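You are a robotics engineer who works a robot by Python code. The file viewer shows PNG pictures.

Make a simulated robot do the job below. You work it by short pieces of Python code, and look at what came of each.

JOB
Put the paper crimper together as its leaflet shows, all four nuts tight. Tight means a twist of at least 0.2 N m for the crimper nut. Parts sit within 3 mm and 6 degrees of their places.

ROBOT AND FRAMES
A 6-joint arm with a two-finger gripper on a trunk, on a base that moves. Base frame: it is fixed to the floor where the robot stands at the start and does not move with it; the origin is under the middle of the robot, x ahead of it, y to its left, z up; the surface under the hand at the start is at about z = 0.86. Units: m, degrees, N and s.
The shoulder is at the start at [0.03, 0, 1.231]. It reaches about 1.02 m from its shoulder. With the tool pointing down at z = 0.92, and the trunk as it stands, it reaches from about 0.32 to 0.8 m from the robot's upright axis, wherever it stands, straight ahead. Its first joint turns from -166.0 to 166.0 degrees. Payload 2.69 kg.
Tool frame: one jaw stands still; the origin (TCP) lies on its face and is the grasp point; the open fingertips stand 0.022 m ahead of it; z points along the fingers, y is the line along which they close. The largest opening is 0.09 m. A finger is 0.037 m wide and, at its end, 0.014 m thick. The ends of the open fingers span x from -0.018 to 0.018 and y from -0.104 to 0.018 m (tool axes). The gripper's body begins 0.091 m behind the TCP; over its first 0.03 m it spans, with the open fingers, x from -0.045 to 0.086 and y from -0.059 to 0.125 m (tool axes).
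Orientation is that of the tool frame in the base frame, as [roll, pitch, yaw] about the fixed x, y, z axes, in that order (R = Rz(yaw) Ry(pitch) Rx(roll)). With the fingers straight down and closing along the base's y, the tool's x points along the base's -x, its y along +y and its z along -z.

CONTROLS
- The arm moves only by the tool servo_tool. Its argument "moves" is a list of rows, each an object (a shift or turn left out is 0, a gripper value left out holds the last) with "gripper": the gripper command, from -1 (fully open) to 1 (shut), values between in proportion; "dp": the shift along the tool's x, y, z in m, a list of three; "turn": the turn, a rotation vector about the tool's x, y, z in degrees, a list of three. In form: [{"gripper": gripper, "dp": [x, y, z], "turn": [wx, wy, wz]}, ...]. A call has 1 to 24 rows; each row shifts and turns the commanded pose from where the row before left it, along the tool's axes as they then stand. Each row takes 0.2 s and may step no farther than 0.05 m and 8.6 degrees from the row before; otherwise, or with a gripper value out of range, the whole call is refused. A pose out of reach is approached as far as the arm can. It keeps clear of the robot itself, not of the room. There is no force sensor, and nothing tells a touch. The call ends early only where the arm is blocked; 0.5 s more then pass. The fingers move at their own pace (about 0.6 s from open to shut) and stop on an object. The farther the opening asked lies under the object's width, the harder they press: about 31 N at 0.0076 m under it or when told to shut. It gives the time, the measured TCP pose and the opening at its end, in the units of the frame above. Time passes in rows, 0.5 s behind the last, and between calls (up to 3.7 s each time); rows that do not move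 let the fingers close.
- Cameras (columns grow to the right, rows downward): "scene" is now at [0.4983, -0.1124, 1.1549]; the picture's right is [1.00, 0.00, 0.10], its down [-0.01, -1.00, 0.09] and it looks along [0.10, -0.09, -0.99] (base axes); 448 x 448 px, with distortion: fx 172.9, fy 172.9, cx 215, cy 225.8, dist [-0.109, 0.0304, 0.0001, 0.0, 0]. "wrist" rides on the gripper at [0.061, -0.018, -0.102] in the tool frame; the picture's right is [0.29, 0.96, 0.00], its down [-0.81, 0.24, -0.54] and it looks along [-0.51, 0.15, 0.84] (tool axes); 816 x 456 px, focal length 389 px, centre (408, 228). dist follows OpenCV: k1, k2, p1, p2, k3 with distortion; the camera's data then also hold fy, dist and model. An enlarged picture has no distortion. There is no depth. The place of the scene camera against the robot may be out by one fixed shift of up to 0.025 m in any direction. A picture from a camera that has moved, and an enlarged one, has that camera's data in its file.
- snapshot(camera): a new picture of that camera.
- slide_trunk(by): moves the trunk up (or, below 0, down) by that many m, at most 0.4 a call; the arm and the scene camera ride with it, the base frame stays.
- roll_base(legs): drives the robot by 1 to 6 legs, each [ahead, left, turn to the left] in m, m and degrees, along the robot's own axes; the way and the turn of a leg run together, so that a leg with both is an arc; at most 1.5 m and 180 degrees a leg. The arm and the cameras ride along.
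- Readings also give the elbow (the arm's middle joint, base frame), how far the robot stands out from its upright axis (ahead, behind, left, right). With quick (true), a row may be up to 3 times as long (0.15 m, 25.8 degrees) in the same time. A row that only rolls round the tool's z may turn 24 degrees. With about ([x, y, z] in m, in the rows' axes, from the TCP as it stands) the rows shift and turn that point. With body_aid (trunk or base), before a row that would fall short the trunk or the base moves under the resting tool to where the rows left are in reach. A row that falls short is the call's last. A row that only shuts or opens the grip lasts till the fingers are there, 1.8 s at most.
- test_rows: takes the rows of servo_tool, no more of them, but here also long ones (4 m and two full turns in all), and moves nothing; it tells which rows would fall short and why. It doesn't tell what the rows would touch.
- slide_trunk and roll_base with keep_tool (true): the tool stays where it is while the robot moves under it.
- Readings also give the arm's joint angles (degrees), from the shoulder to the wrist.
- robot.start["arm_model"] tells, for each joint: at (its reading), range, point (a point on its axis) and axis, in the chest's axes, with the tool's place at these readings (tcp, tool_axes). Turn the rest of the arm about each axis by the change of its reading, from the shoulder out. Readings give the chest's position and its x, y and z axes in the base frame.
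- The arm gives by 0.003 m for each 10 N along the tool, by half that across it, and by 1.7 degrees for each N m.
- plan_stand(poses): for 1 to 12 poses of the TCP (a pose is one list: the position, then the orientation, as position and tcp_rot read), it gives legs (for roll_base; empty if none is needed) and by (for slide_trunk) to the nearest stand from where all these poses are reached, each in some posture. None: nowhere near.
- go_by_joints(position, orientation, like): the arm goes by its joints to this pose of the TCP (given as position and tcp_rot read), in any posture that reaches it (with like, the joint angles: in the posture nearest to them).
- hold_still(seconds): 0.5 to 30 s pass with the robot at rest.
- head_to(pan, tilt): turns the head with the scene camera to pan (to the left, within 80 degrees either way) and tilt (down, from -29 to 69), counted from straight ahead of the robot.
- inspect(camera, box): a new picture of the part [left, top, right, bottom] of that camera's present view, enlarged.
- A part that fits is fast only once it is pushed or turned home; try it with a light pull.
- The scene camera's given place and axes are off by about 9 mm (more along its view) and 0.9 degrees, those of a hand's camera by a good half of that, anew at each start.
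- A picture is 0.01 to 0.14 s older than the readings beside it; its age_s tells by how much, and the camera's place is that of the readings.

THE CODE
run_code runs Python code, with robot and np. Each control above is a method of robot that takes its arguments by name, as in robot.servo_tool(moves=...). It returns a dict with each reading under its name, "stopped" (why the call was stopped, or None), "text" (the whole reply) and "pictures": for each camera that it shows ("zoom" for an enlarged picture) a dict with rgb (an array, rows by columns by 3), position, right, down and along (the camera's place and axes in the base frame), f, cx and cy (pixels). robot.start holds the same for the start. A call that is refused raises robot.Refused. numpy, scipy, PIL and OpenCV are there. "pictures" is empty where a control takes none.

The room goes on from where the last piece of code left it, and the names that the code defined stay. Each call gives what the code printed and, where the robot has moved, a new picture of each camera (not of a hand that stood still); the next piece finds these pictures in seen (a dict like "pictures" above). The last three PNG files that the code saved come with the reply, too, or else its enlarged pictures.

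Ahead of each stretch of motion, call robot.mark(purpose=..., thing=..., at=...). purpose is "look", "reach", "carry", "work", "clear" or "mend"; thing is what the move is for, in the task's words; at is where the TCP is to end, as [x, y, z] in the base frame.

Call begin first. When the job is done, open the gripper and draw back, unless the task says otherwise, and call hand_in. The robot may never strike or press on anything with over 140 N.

Request:
begin()

```text
The code runs in /workdir/runs/start0.
t: 0.0
position: [0.4843, -0.216, 1.1214]
tcp_rot: [179.9, -0.1, 180.0]
opening: 0.0901
joint angles: [25.4, 23.7, 0.0, 109.2, 0.0, 47.0, -25.5]
elbow: [0.2101, -0.0859, 1.5858]
trunk travel left (down, up): [-0.3, 0.24]
robot x, y, heading: [-0.0026, -0.0008, -0.1]
stands out: [0.546, 0.27, 0.27, 0.324]
chest position: [0.0018, -0.0012, 1.2303]
chest axes: [[1.0, 0.0, -0.0026], [0.0, 1.0, 0.0011], [0.0026, -0.0011, 1.0]]
head pan, tilt: [-5.7, 4.9]
at 0 s; pictures: scene, wrist
```

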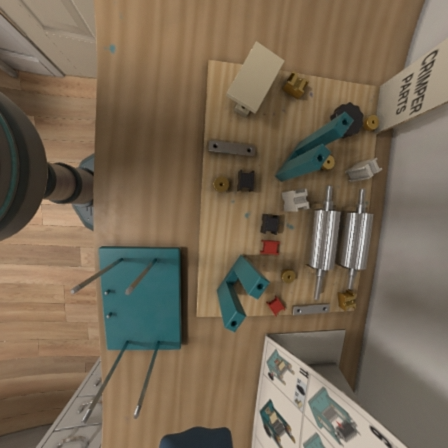

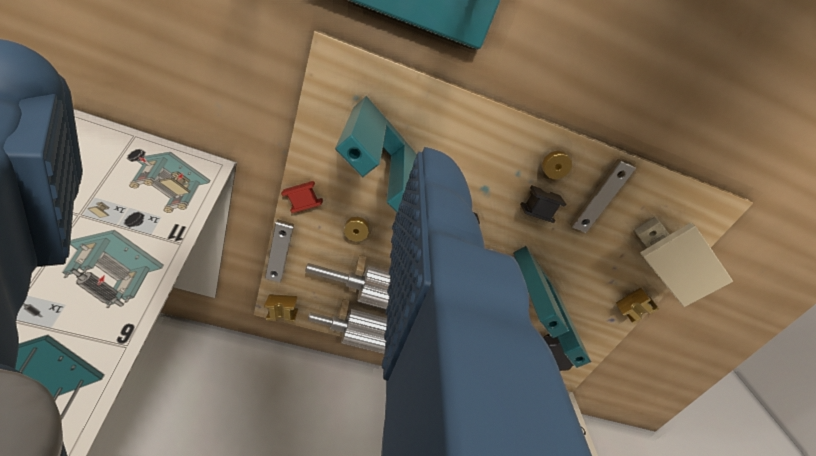

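```python
import json
from PIL import Image
for k,v in robot.start.items():
    if k!='pictures': print(k, v)
for c,p in robot.start['pictures'].items():
    print(c,{k:v for k,v in p.items() if k!='rgb'})
r=robot.inspect(camera='scene',box=[240,320,400,448])
print(r['text'])
print({k:(v if k!='rgb' else v.shape) for k,v in r['pictures']['zoom'].items()})
r=robot.inspect(camera='scene',box=[190,40,390,200])
r=robot.inspect(camera='scene',box=[190,180,390,340])
```

```text
stopped None
text t: 0.0
position: [0.4843, -0.216, 1.1214]
tcp_rot: [179.9, -0.1, 180.0]
opening: 0.0901
joint angles: [25.4, 23.7, 0.0, 109.2, 0.0, 47.0, -25.5]
elbow: [0.2101, -0.0859, 1.5858]
trunk travel left (down, up): [-0.3, 0.24]
robot x, y, heading: [-0.0026, -0.0008, -0.1]
stands out: [0.546, 0.27, 0.27, 0.324]
chest position: [0.0018, -0.0012, 1.2303]
chest axes: [[1.0, 0.0, -0.0026], [0.0, 1.0, 0.0011], [0.0026, -0.0011, 1.0]]
head pan, tilt: [-5.7, 4.9]
t 0.0
position [0.4843, -0.216, 1.1214]
tcp_rot [179.9, -0.1, 180.0]
opening 0.0901
joint angles [25.4, 23.7, 0.0, 109.2, 0.0, 47.0, -25.5]
elbow [0.2101, -0.0859, 1.5858]
trunk travel left (down, up) [-0.3, 0.24]
robot x, y, heading [-0.0026, -0.0008, -0.1]
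stands out [0.546, 0.27, 0.27, 0.324]
chest position [0.0018, -0.0012, 1.2303]
chest axes [[1.0, 0.0, -0.0026], [0.0, 1.0, 0.0011], [0.0026, -0.0011, 1.0]]
head pan, tilt [-5.7, 4.9]
arm_model {'at': [25.44, 23.75, 0.0, 109.18, 0.04, 46.99, -25.47], 'range': [[-164.0, 164.0], [-84.0, 118.0], [0.0, 0.0], [2.0, 147.0], [-164.0, 164.0], [-115.0, 115.0], [-172.0, 172.0]], 'point': [[0.0272, 0.0011, -0.1724], [0.0268, 0.0013, 0.0007], [0.0707, -0.0196, 0.1123], [0.206, -0.084, 0.3566], [0.3097, -0.1333, 0.3043], [0.4785, -0.2136, 0.1315], [0.4788, -0.2137, 0.0615]], 'axis': [[0.0026, -0.0011, -1.0], [0.4296, 0.903, 0.0002], [0.0, 0.0, 0.0], [0.4296, 0.903, 0.0002], [0.663, -0.3153, -0.679], [0.43, 0.9028, 0.0006], [0.0041, -0.0013, -1.0]], 'slides': [False, False, False, False, False, False, False], 'tcp': [0.4795, -0.2139, -0.1065], 'tool_axes': [[-1.0, 0.0, -0.0041], [0.0, 1.0, -0.0013], [0.0041, -0.0013, -1.0]]}
scene {'position': array([ 0.4983, -0.1124,  1.1549]), 'right': array([0.9952, 0.    , 0.0979]), 'down': array([-0.0084, -0.9963,  0.085 ]), 'along': array([ 0.0976, -0.0854, -0.9916]), 'f': 172.9, 'cx': 215.0, 'cy': 225.8, 'fy': 172.9, 'dist': array([-1.09e-01,  3.04e-02,  1.00e-04,  0.00e+00,  0.00e+00]), 'model': 'radial', 'age_s': 0.04}
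wrist {'position': array([ 0.4223, -0.2338,  1.2222]), 'right': array([-2.869e-01,  9.580e-01,  9.000e-04]), 'down': array([0.8086, 0.2417, 0.5365]), 'along': array([ 0.5137,  0.1546, -0.8439]), 'f': 389.0, 'cx': 408.0, 'cy': 228.0, 'age_s': 0.019}
2.50 times; it has an f, cx and cy of its own
{'position': array([ 0.4983, -0.1124,  1.1549]), 'right': array([0.9952, 0.    , 0.0979]), 'down': array([-0.0084, -0.9963,  0.085 ]), 'along': array([ 0.0976, -0.0854, -0.9916]), 'f': 432.5, 'cx': -64.8, 'cy': -197.4, 'age_s': 0.04, 'rgb': (448, 448, 3)}
at 0 s; pictures: 002_zoom.png, 003_zoom.png, 004_zoom.png
```

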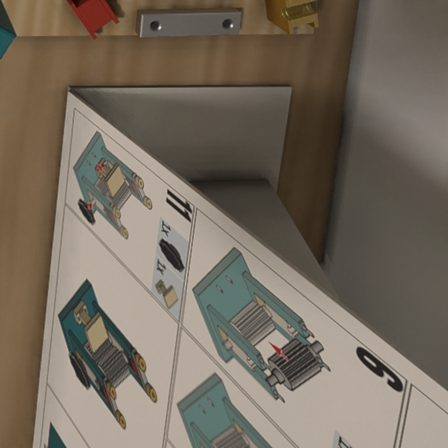

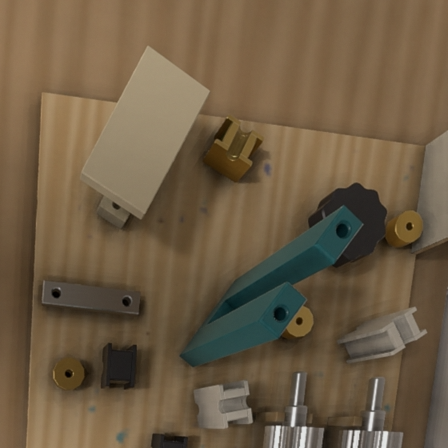

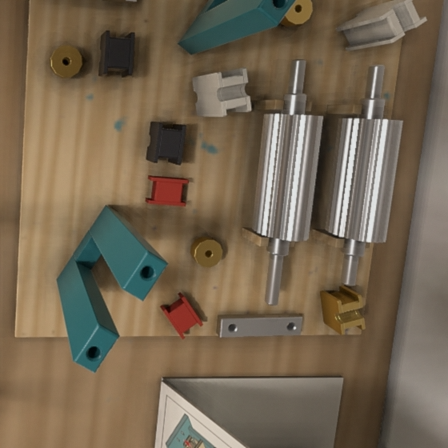

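```python
robot.mark(purpose='look',thing='leaflet',at=[0.4843,-0.216,1.1214])
r=robot.head_to(pan=-28,tilt=48)
print(r['text'])
for c,p in r['pictures'].items():
    print(c,{k:v for k,v in p.items() if k!='rgb'})
```

```text
t: 1.5
position: [0.4844, -0.2162, 1.121]
tcp_rot: [179.9, -0.1, 180.0]
opening: 0.0901
joint angles: [25.5, 23.8, 0.0, 109.1, 0.1, 47.1, -25.5]
elbow: [0.2129, -0.0832, 1.5858]
trunk travel left (down, up): [-0.3, 0.24]
robot x, y, heading: [-0.0026, -0.0008, -0.1]
stands out: [0.565, 0.27, 0.27, 0.324]
chest position: [0.0018, -0.0012, 1.2303]
chest axes: [[1.0, 0.0, -0.0026], [0.0, 1.0, 0.0011], [0.0026, -0.0011, 1.0]]
head pan, tilt: [-28.1, 47.9]
at 2 s; pictures: scene, wrist
```

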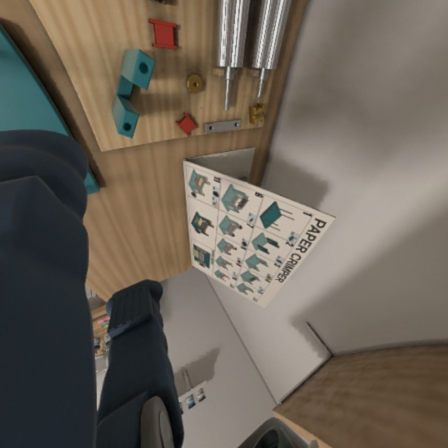

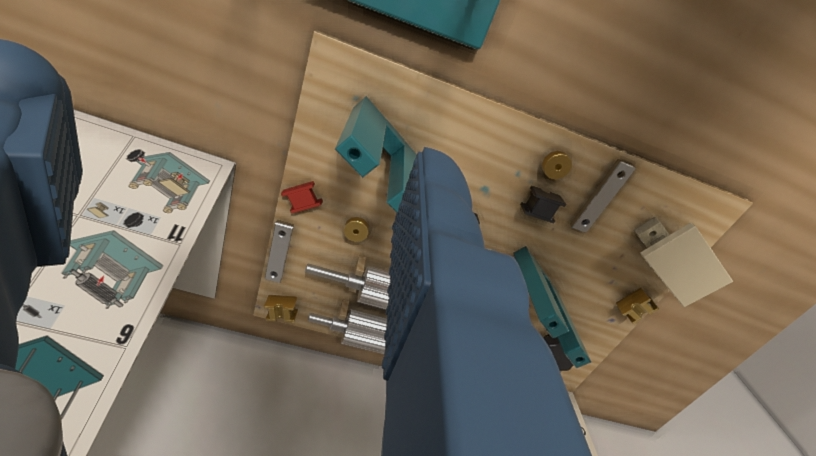

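```python
import cv2
print({k:v for k,v in seen['scene'].items() if k!='rgb'})
def ray(p,u,v):
    if 'dist' in p and p.get('dist') is not None:
        K=np.array([[p['f'],0,p['cx']],[0,p.get('fy',p['f']),p['cy']],[0,0,1.]])
        xy=cv2.undistortPointsIter(np.array([[[u,v]]],float),K,np.array(p['dist'],float),None,None,(3,100,1e-9))[0,0]
    else:
        xy=[(u-p['cx'])/p['f'],(v-p['cy'])/p['f']]
    d=np.array(p['right'])*xy[0]+np.array(p['down'])*xy[1]+np.array(p['along'])
    return np.array(p['position']),d
def proj(p,X):
    X=np.atleast_2d(np.array(X,float))-np.array(p['position'])
    x=X@np.array(p['right']);y=X@np.array(p['down']);z=X@np.array(p['along'])
    x=x/z;y=y/z
    if p.get('dist') is not None:
        k1,k2,p1,p2,k3=p['dist'];r2=x*x+y*y
        s=1+k1*r2+k2*r2**2+k3*r2**3
        x,y=x*s+2*p1*x*y+p2*(r2+2*x*x),y*s+p1*(r2+2*y*y)+2*p2*x*y
    return np.stack([x*p['f']+p['cx'],y*p.get('fy',p['f'])+p['cy']],-1)
def onz(p,u,v,z):
    o,d=ray(p,u,v);return o+d*(z-o[2])/d[2]
Z=[]
r=robot.inspect(camera='scene',box=[178,150,342,314]);Z.append(r['pictures']['zoom']);print(r['text'])
Image.fromarray(Z[0]['rgb']).resize((1344,1344),Image.LANCZOS).rotate(110).save('a.png')
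S0=robot.start['pictures']['scene'];W0=robot.start['pictures']['wrist'];S1=seen['scene']
```

```text
{'position': array([ 0.5348, -0.2047,  1.1913]), 'right': array([ 0.8832, -0.0009,  0.469 ]), 'down': array([-0.3482, -0.6711,  0.6545]), 'along': array([ 0.3142, -0.7414, -0.593 ]), 'f': 172.9, 'cx': 215.0, 'cy': 225.8, 'fy': 172.9, 'dist': array([-1.09e-01,  3.04e-02,  1.00e-04,  0.00e+00,  0.00e+00]), 'model': 'radial', 'age_s': 0.034}
2.53 times; it has an f, cx and cy of its own
at 2 s; pictures: a.png
```

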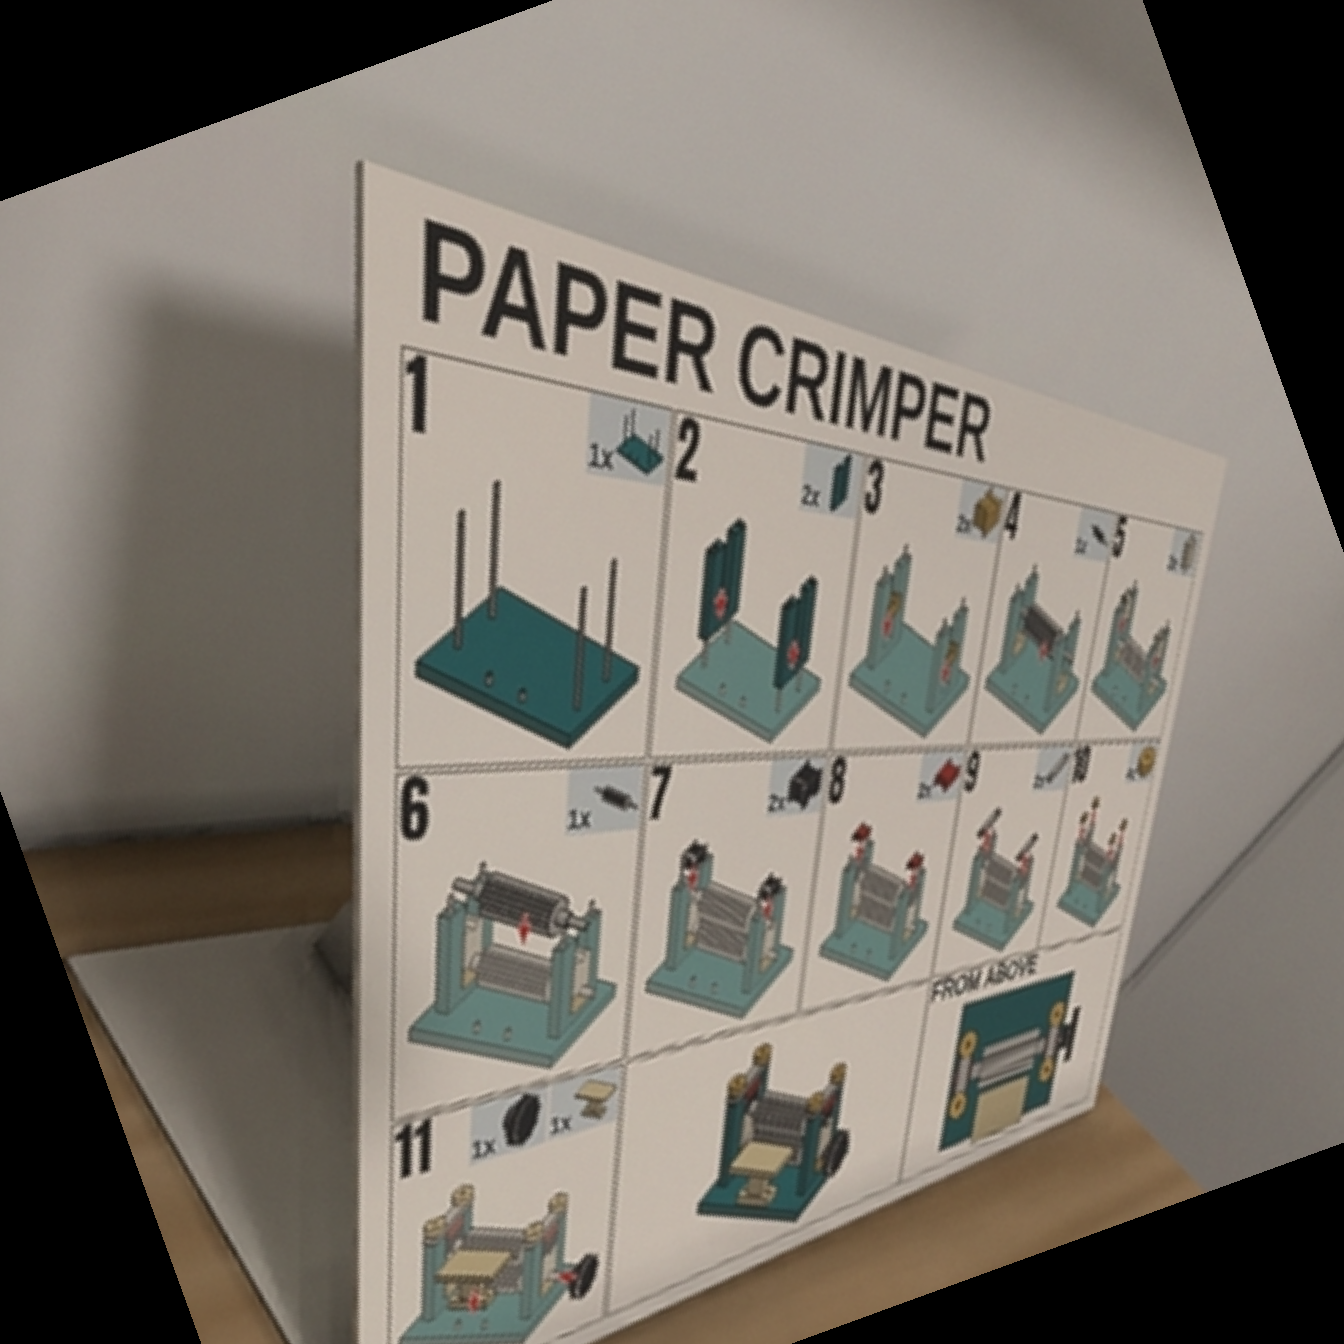

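```python
Z=[]
for cx,cy in [(215,185),(215,235),(215,280),(260,200),(260,250),(260,285),(305,230)]:
    r=robot.inspect(camera='scene',box=[cx-34,cy-34,cx+34,cy+34]);Z.append(r['pictures']['zoom']);print(r['text'])
# leaflet corners in scene picture: TL,TR,BR,BL
cs=[(336,216),(265,307),(192,265),(184,159)]
def nrm(p,u,v):
    o,d=ray(p,u,v);return d
D=np.array([nrm(S1,*c) for c in cs])
Rm=np.array([S1['right'],S1['down'],S1['along']])
n=(D@Rm.T);n=n[:,:2]/n[:,2:]
Wd,Hd=2400,1800
H=cv2.getPerspectiveTransform(np.float32([[0,0],[Wd,0],[Wd,Hd],[0,Hd]]),np.float32(n))
acc=np.zeros((Hd,Wd,3));wt=np.zeros((Hd,Wd,1))
for z in Z:
    K=np.array([[z['f'],0,z['cx']],[0,z['f'],z['cy']],[0,0,1]])
    im=cv2.warpPerspective(z['rgb'],K@H,(Wd,Hd),flags=cv2.INTER_CUBIC|cv2.WARP_INVERSE_MAP)
    m=np.zeros(z['rgb'].shape[:2],np.float32);m[4:-4,4:-4]=1
    m=cv2.warpPerspective(m,K@H,(Wd,Hd),flags=cv2.INTER_NEAREST|cv2.WARP_INVERSE_MAP)[...,None]
    acc+=im*m;wt+=m
L=(acc/np.maximum(wt,1e-3)).astype(np.uint8)
Image.fromarray(L[150:1300,:1450]).save('a.png')
Image.fromarray(L[150:1300,1000:]).save('b.png')
Image.fromarray(L[1200:,:]).save('c.png')
```

```text
6.41 times; it has an f, cx and cy of its own
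6.52 times; it has an f, cx and cy of its own
6.32 times; it has an f, cx and cy of its own
6.32 times; it has an f, cx and cy of its own
6.33 times; it has an f, cx and cy of its own
6.14 times; it has an f, cx and cy of its own
5.99 times; it has an f, cx and cy of its own
at 2 s; pictures: a.png, b.png
```

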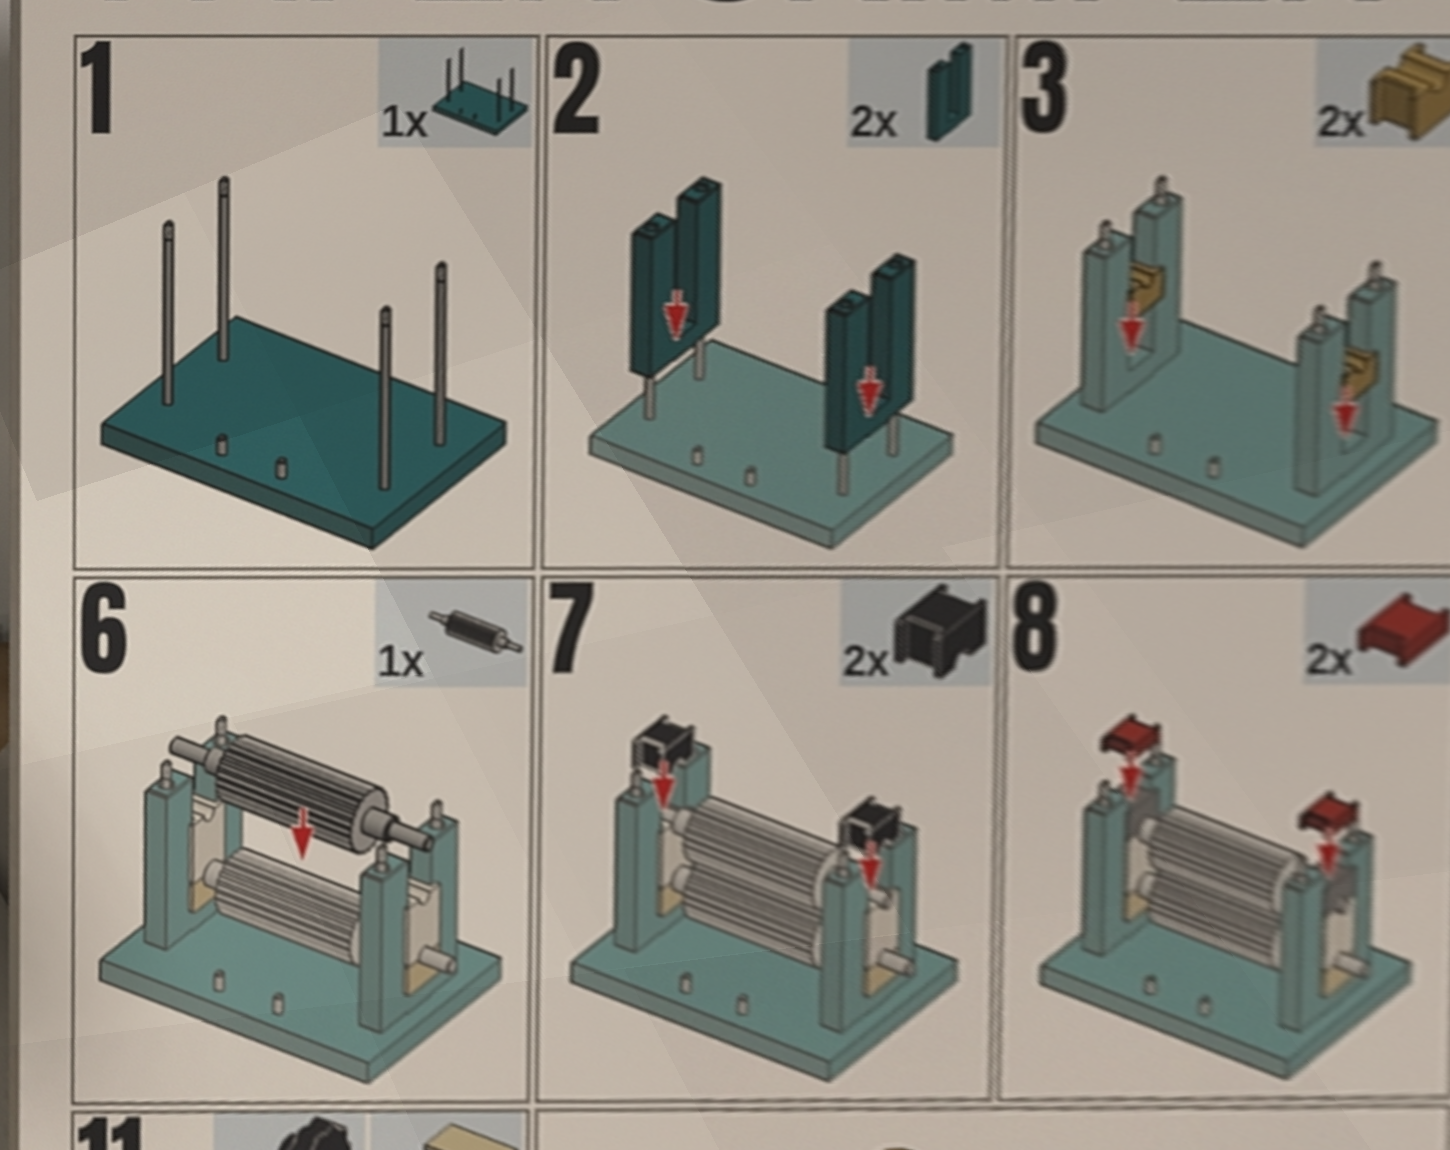

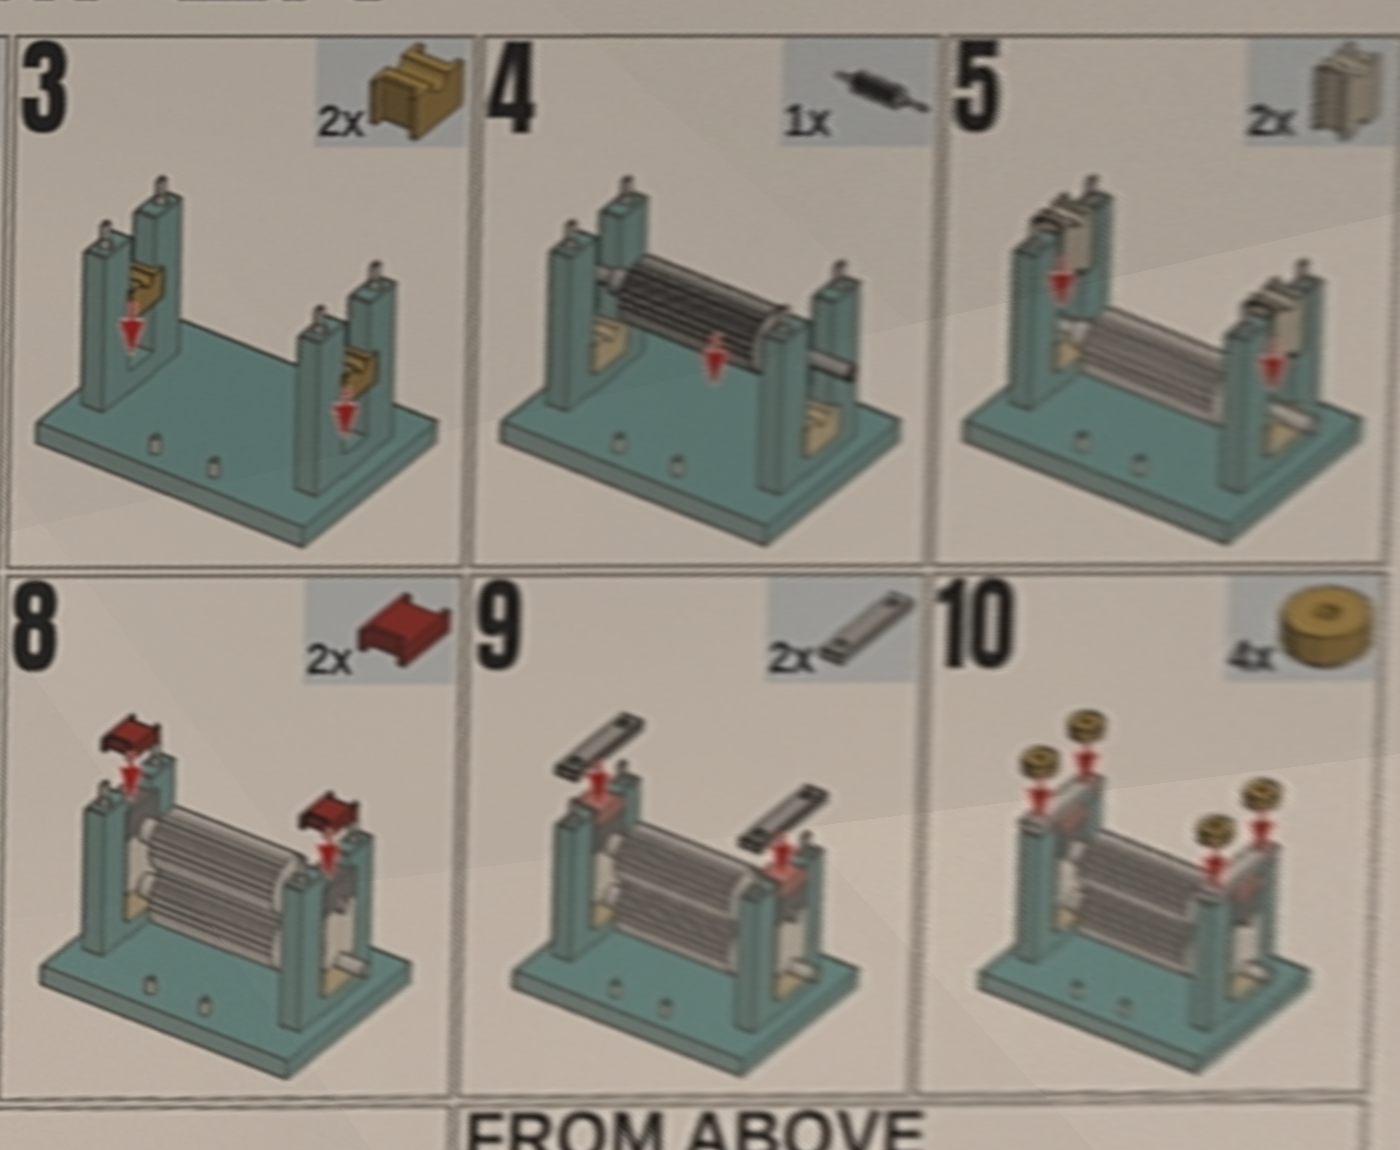

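View /workdir/runs/start0/c.png

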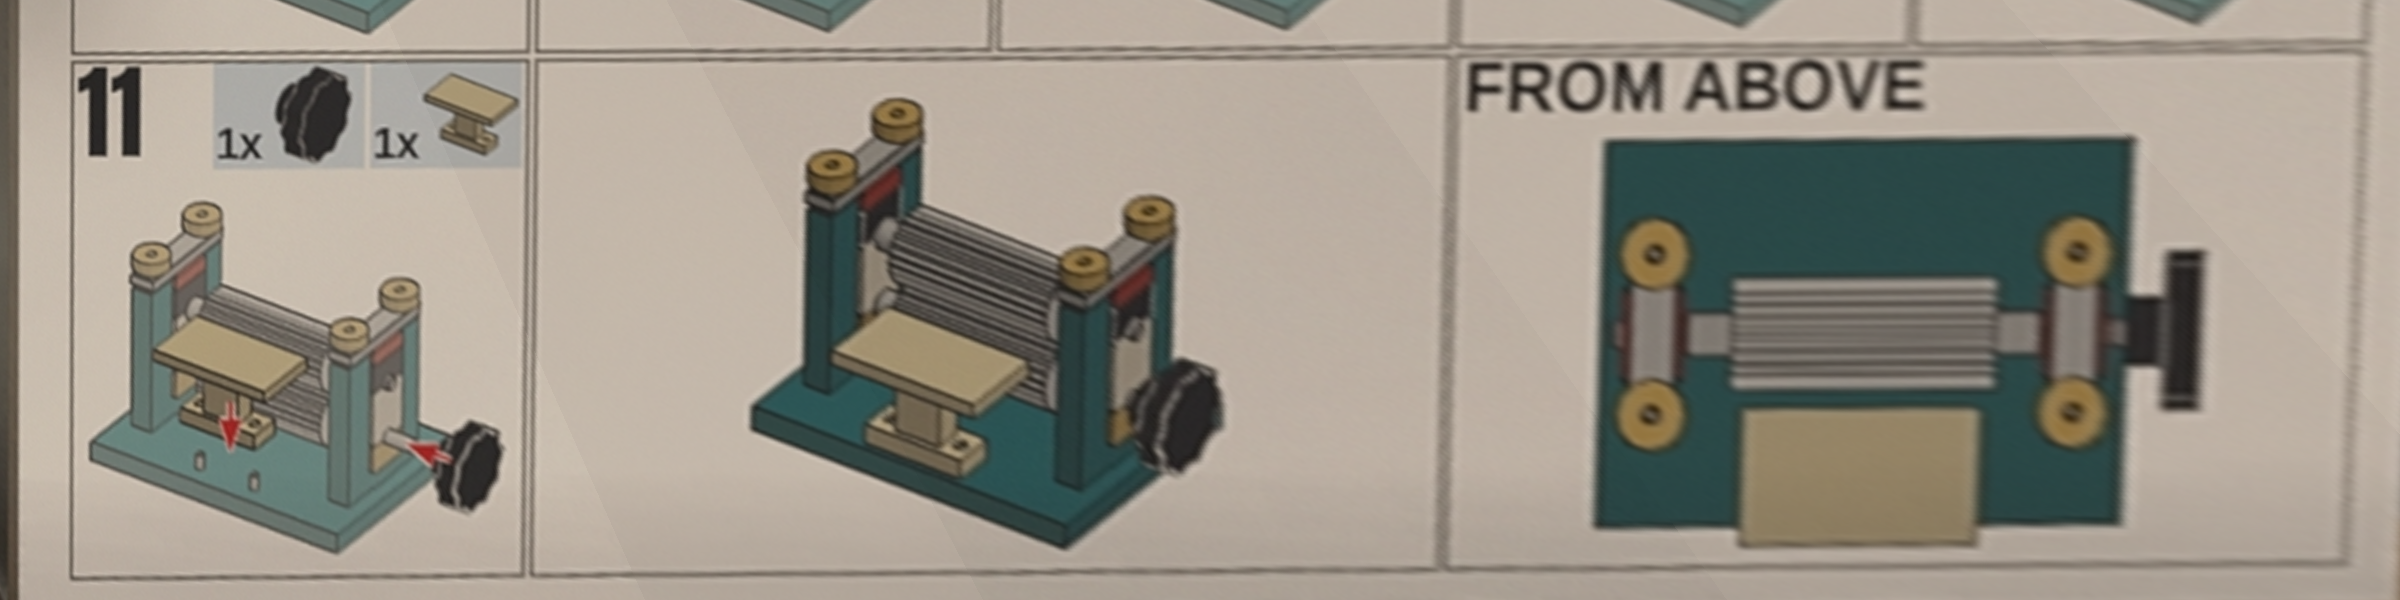

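```python
import pickle
DB={}
def zoom(cam,box,name=None,save=None,scale=2):
    r=robot.inspect(camera=cam,box=[float(b) for b in box]);z=r['pictures']['zoom']
    z['cam']=cam
    if name: DB[name]=z
    if save: Image.fromarray(z['rgb']).resize((int(z['rgb'].shape[1]*scale),int(z['rgb'].shape[0]*scale)),Image.BICUBIC).save(save)
    return z
def mosaic(cam,box,step,scale=6,name=None):
    # stitches enlarged pictures into one pinhole picture
    l,t,r_,b=box
    nx=int(np.ceil((r_-l)/step[0]));ny=int(np.ceil((b-t)/step[1]))
    zs=[]
    Wc,Hc=(448,448) if cam=='scene' else (816,456)
    for i in range(nx):
        for j in range(ny):
            x0=l+(r_-l)*i/nx;x1=l+(r_-l)*(i+1)/nx;y0=t+(b-t)*j/ny;y1=t+(b-t)*(j+1)/ny
            zs.append(zoom(cam,[max(0,x0-3),max(0,y0-3),min(Wc,x1+3),min(Hc,y1+3)]))
    f=(172.9 if cam=='scene' else 389.)*scale
    ex=np.array([[-z['cx']/z['f'],-z['cy']/z['f'],(z['rgb'].shape[1]-z['cx'])/z['f'],(z['rgb'].shape[0]-z['cy'])/z['f']] for z in zs])
    x0,y0=ex[:,:2].min(0);x1,y1=ex[:,2:].max(0)
    Wd,Hd=int((x1-x0)*f),int((y1-y0)*f);cx,cy=-x0*f,-y0*f
    acc=np.zeros((Hd,Wd,3),np.float32);wt=np.zeros((Hd,Wd,1),np.float32)
    for z in zs:
        s=z['f']/f
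        A=np.array([[s,0,z['cx']-s*cx],[0,s,z['cy']-s*cy]])
        im=cv2.warpAffine(z['rgb'],A,(Wd,Hd),flags=cv2.INTER_CUBIC|cv2.WARP_INVERSE_MAP)
        m=np.zeros(z['rgb'].shape[:2],np.uint8);m[2:-2,2:-2]=1
        m=cv2.distanceTransform(m,cv2.DIST_L2,3).clip(0,20)
        m=cv2.warpAffine(m,A,(Wd,Hd),flags=cv2.INTER_LINEAR|cv2.WARP_INVERSE_MAP)[...,None]
        acc+=im*m;wt+=m
    out={k:zs[0][k] for k in('position','right','down','along')}
    out.update(rgb=(acc/np.maximum(wt,1e-3)).astype(np.uint8),f=f,cx=cx,cy=cy,cam=cam)
    if name: DB[name]=out
    return out
m=mosaic('scene',[0,0,300,200],(66,66),5,'s1')
Image.fromarray(m['rgb']).save('a.png');print(m['rgb'].shape)
m=mosaic('wrist',[240,0,780,400],(200,110),3,'w0')
Image.fromarray(m['rgb']).save('b.png');print(m['rgb'].shape)
```

```text
(1202, 1678, 3)
(1209, 1649, 3)
at 2 s; pictures: a.png, b.png
```

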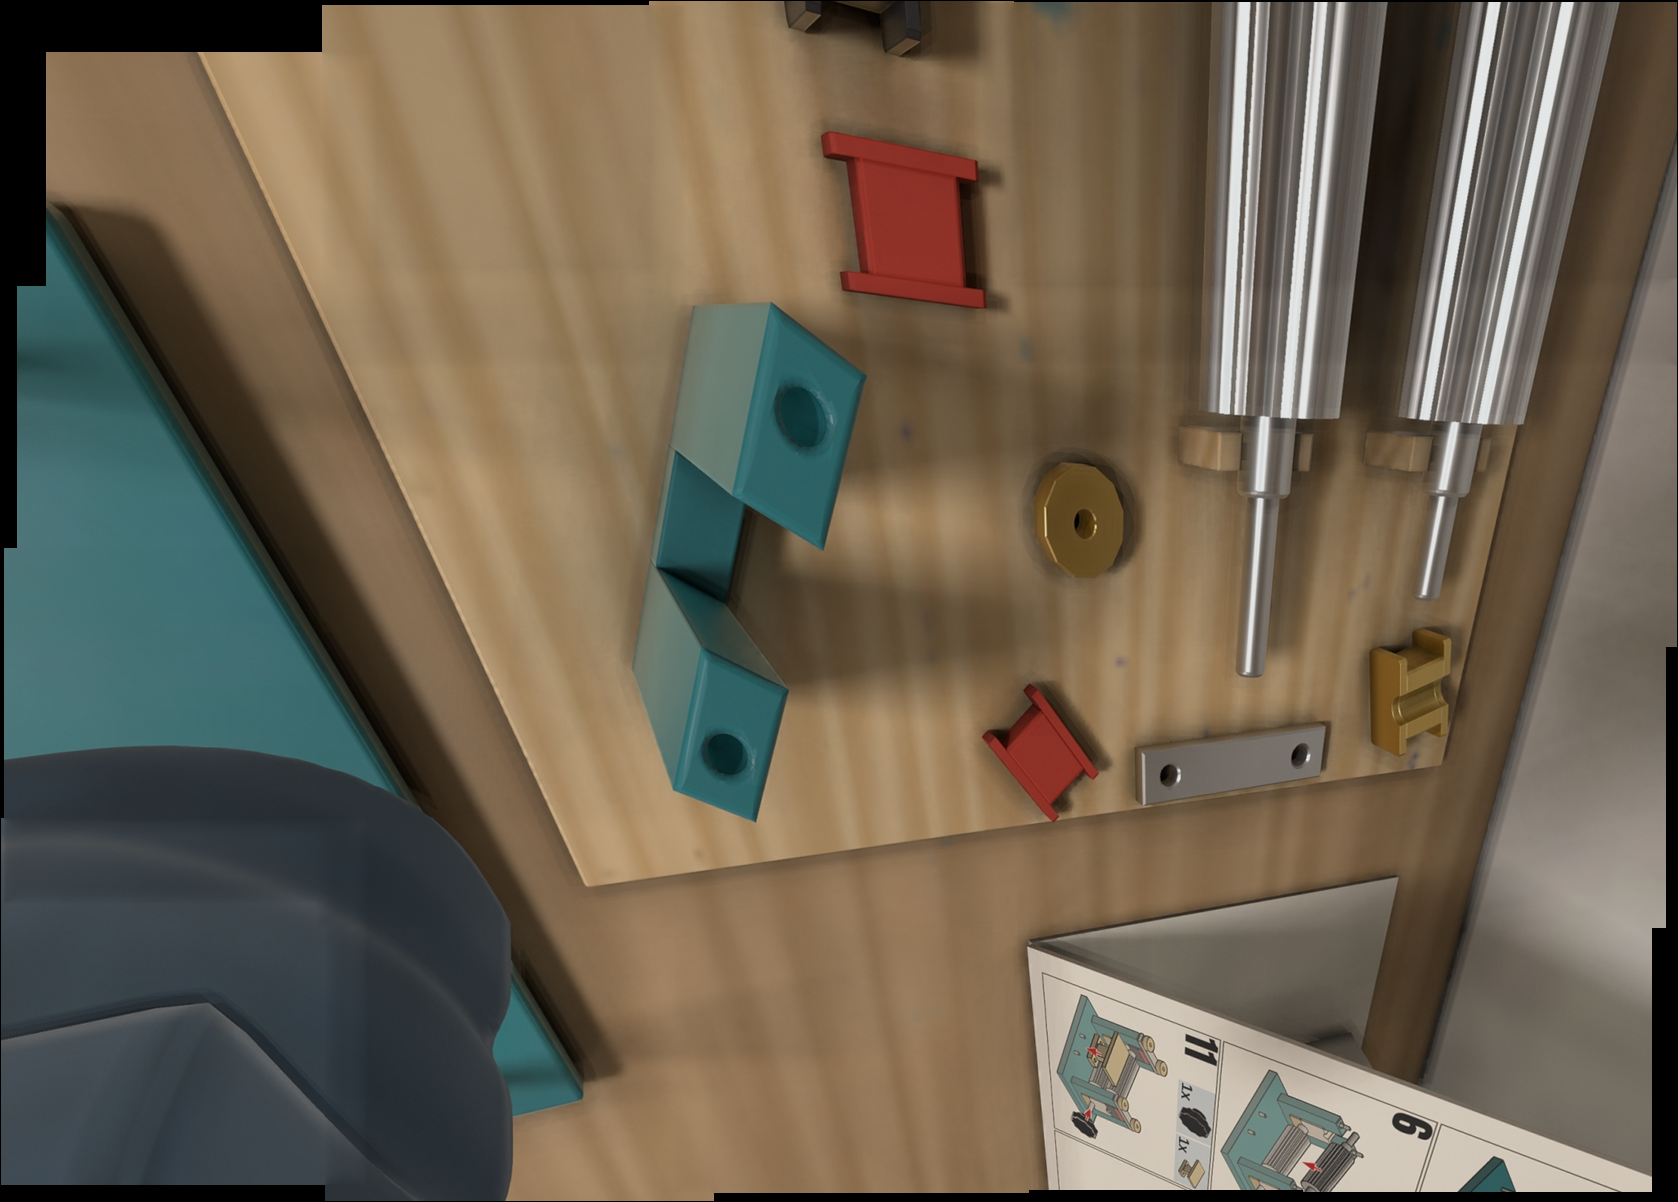

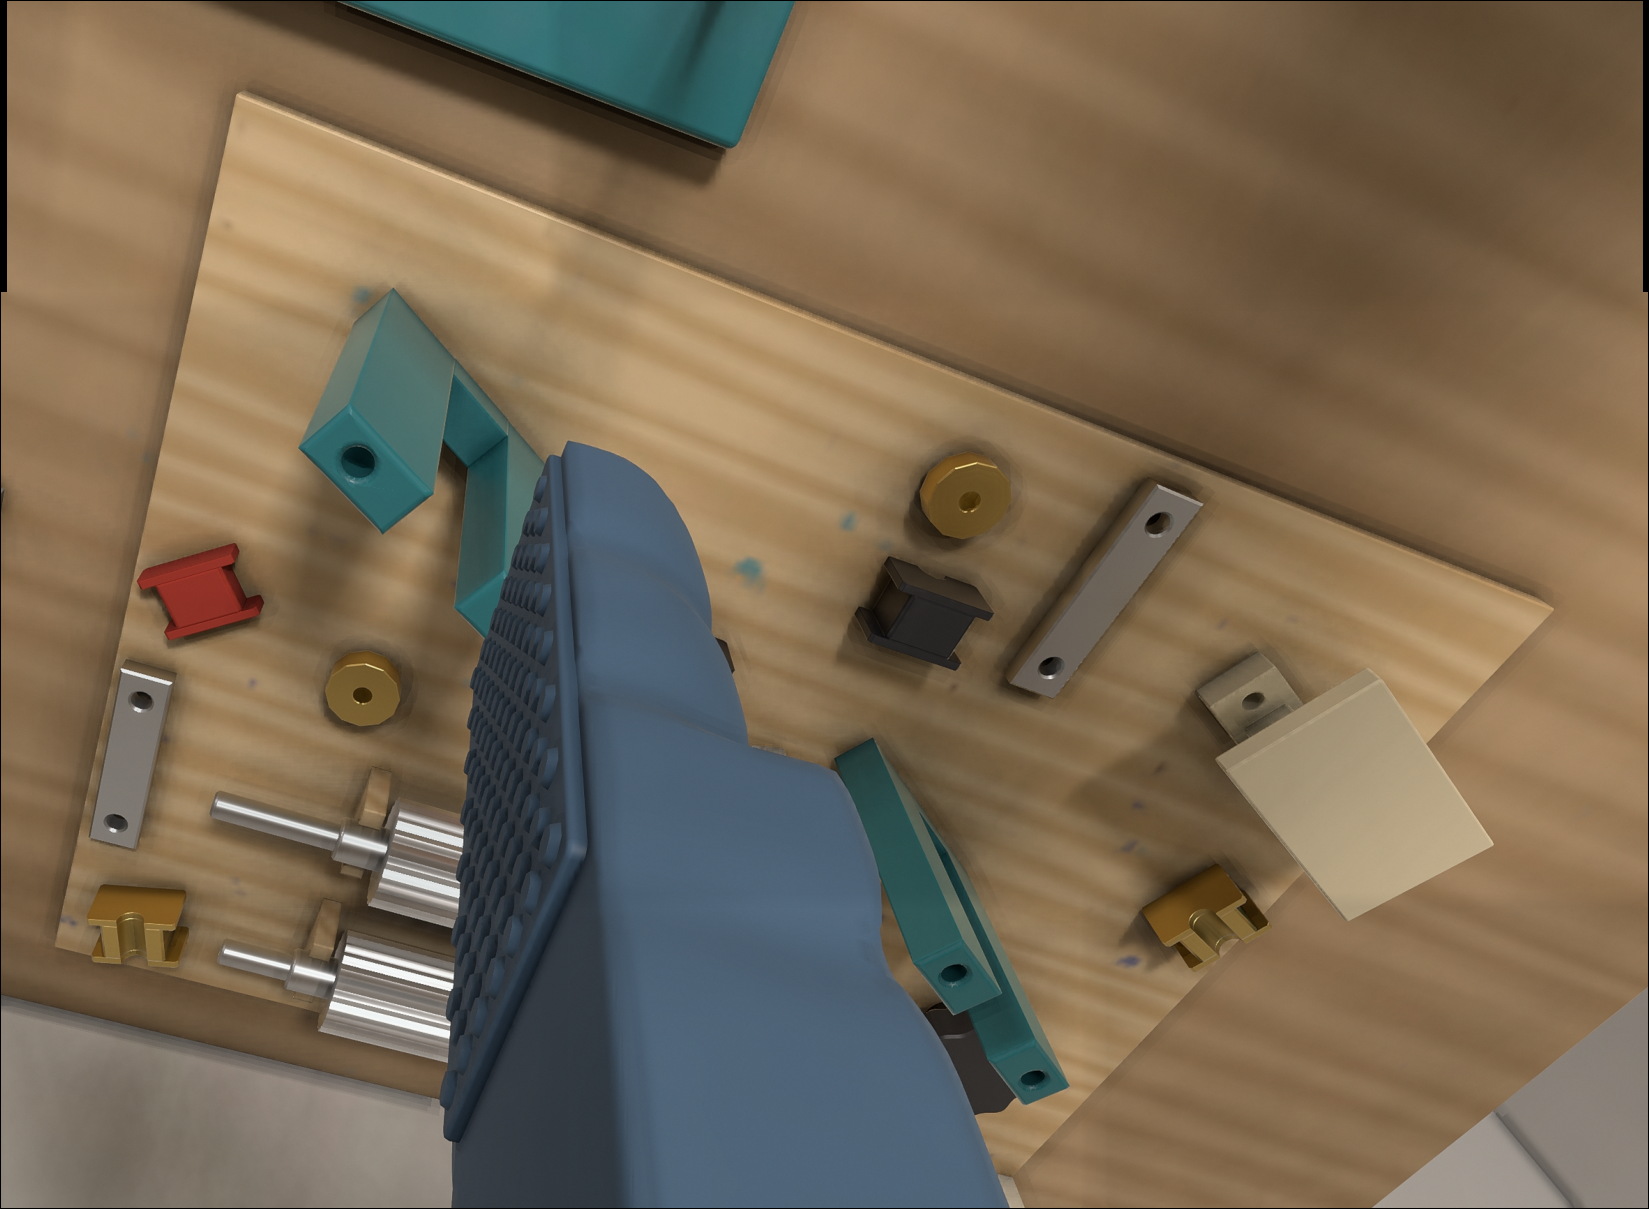

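```python
DB['s1']['state']=dict(pan=-28.1,tilt=47.9)
robot.mark(purpose='look',thing='crimper parts',at=[0.4843,-0.216,1.1214])
r=robot.head_to(pan=-5,tilt=5)
print(r['text'])
m=mosaic('scene',[50,30,400,430],(66,66),6,'s2')
print(m['rgb'].shape,{k:v for k,v in m.items() if k!='rgb'})
Image.fromarray(m['rgb']).resize((m['rgb'].shape[1]//2,m['rgb'].shape[0]//2),Image.LANCZOS).save('a.png')
```

```text
t: 3.0
position: [0.4844, -0.2162, 1.121]
tcp_rot: [179.9, -0.1, 180.0]
opening: 0.0901
joint angles: [25.5, 23.8, 0.0, 109.1, 0.1, 47.1, -25.5]
elbow: [0.2129, -0.0832, 1.5858]
trunk travel left (down, up): [-0.3, 0.24]
robot x, y, heading: [-0.0026, -0.0008, -0.1]
stands out: [0.547, 0.27, 0.27, 0.324]
chest position: [0.0018, -0.0012, 1.2303]
chest axes: [[1.0, 0.0, -0.0026], [0.0, 1.0, 0.0011], [0.0026, -0.0011, 1.0]]
head pan, tilt: [-4.9, 5.0]
(2701, 2367, 3) {'position': array([ 0.4968, -0.1128,  1.1544]), 'right': array([ 9.965e-01, -1.000e-04,  8.380e-02]), 'down': array([-0.0073, -0.9963,  0.0855]), 'along': array([ 0.0835, -0.0858, -0.9928]), 'f': 1037.4, 'cx': np.float64(1117.0352477477481), 'cy': np.float64(1323.3275337837838), 'cam': 'scene'}
at 3 s; pictures: scene, wrist, a.png
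```

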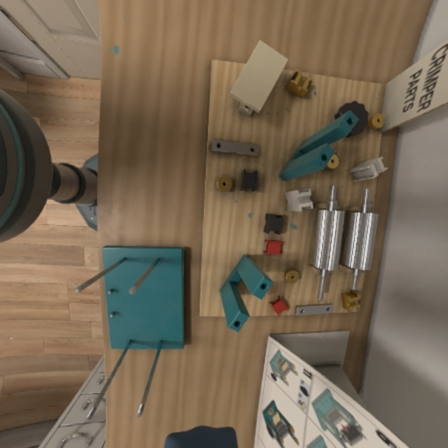

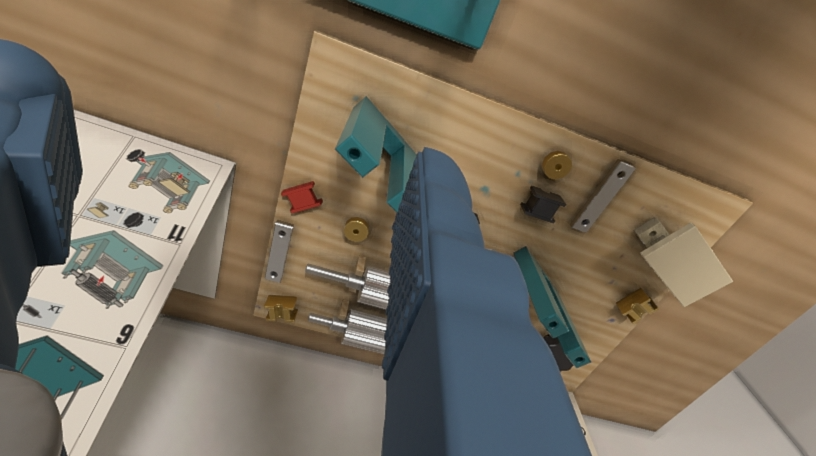

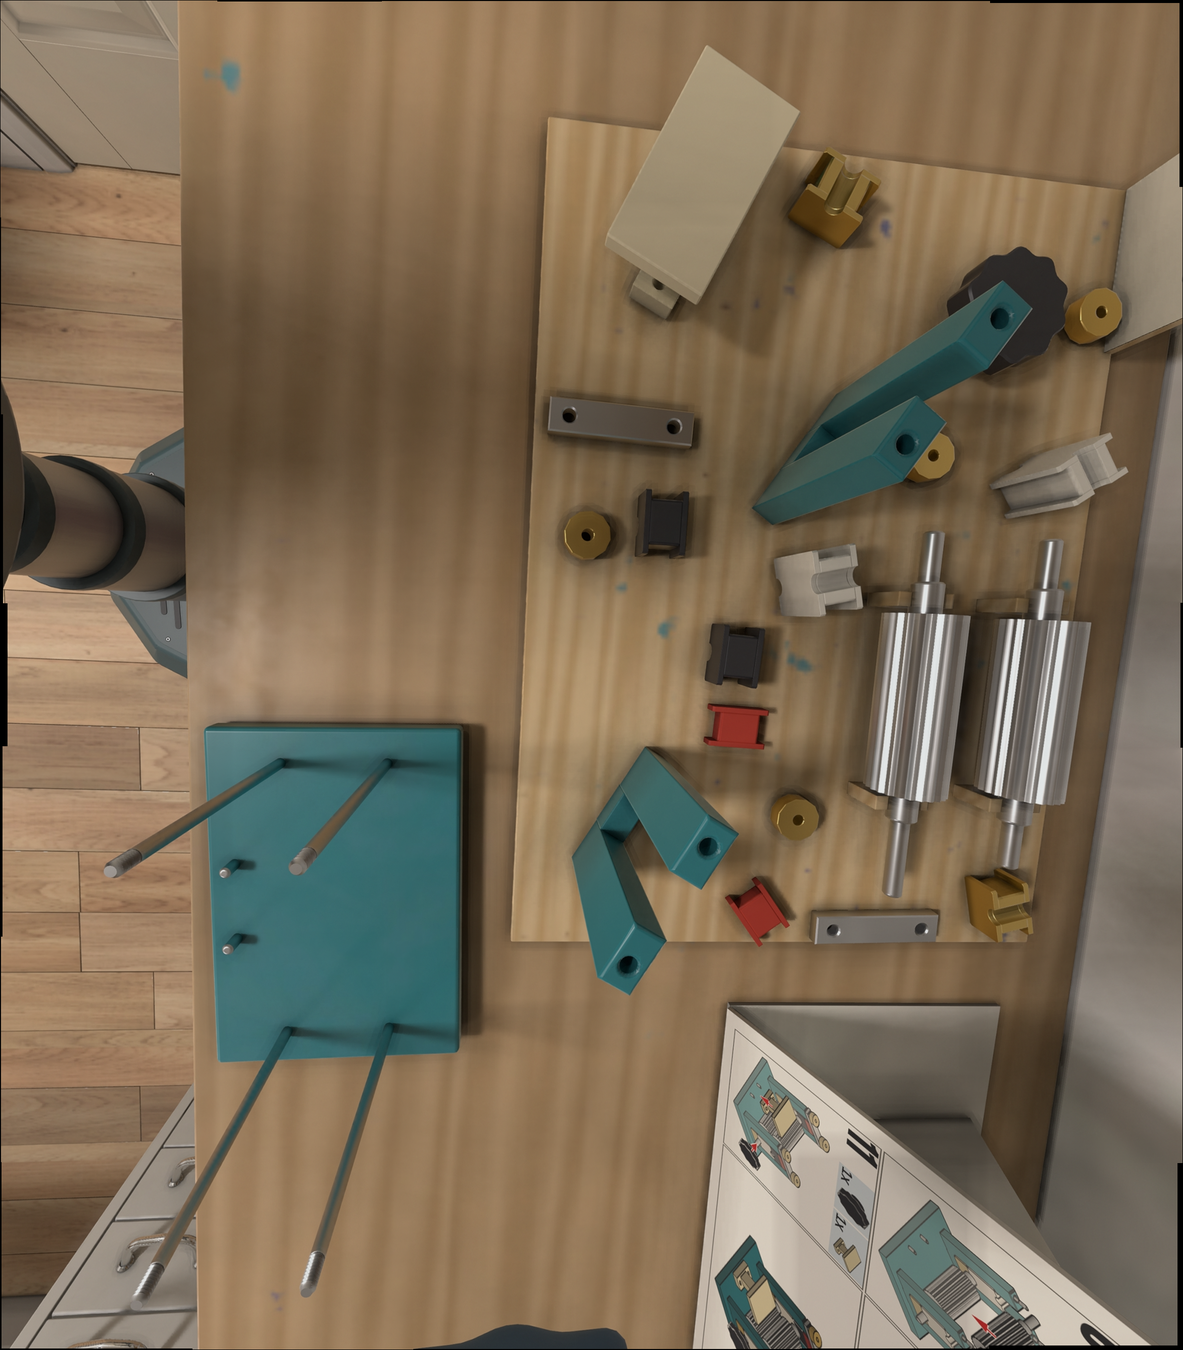

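```python
from PIL import ImageDraw
def crop(p,box,save='a.png',sc=1,pts=None,lines=None,gamma=1.0,tick=None):
    if isinstance(p,str): p=DB[p]
    l,t,r_,b=[int(v) for v in box]
    rgb=p['rgb']
    if gamma!=1: rgb=(255*(rgb/255.)**gamma).astype(np.uint8)
    im=Image.fromarray(rgb).crop((l,t,r_,b)).resize((int((r_-l)*sc),int((b-t)*sc)),Image.BICUBIC)
    d=ImageDraw.Draw(im)
    f=lambda q:((q[0]-l+.5)*sc-.5,(q[1]-t+.5)*sc-.5)
    if pts is not None:
        for q in pts:
            x,y=f(q);d.line([x-4,y,x+4,y],fill=(255,0,255));d.line([x,y-4,x,y+4],fill=(255,0,255))
    if lines is not None:
        for ln in lines:
            d.line([f(q) for q in ln],fill=(255,255,0),width=1)
    if save: im.save(save)
    return im
crop('s2',[1000,0,2367,1200],'a.png')
crop('s2',[1000,1000,2367,2100],'b.png')
crop('s2',[150,1400,1050,2700],'c.png')
```

```text
at 3 s; pictures: a.png, b.png, c.png
```

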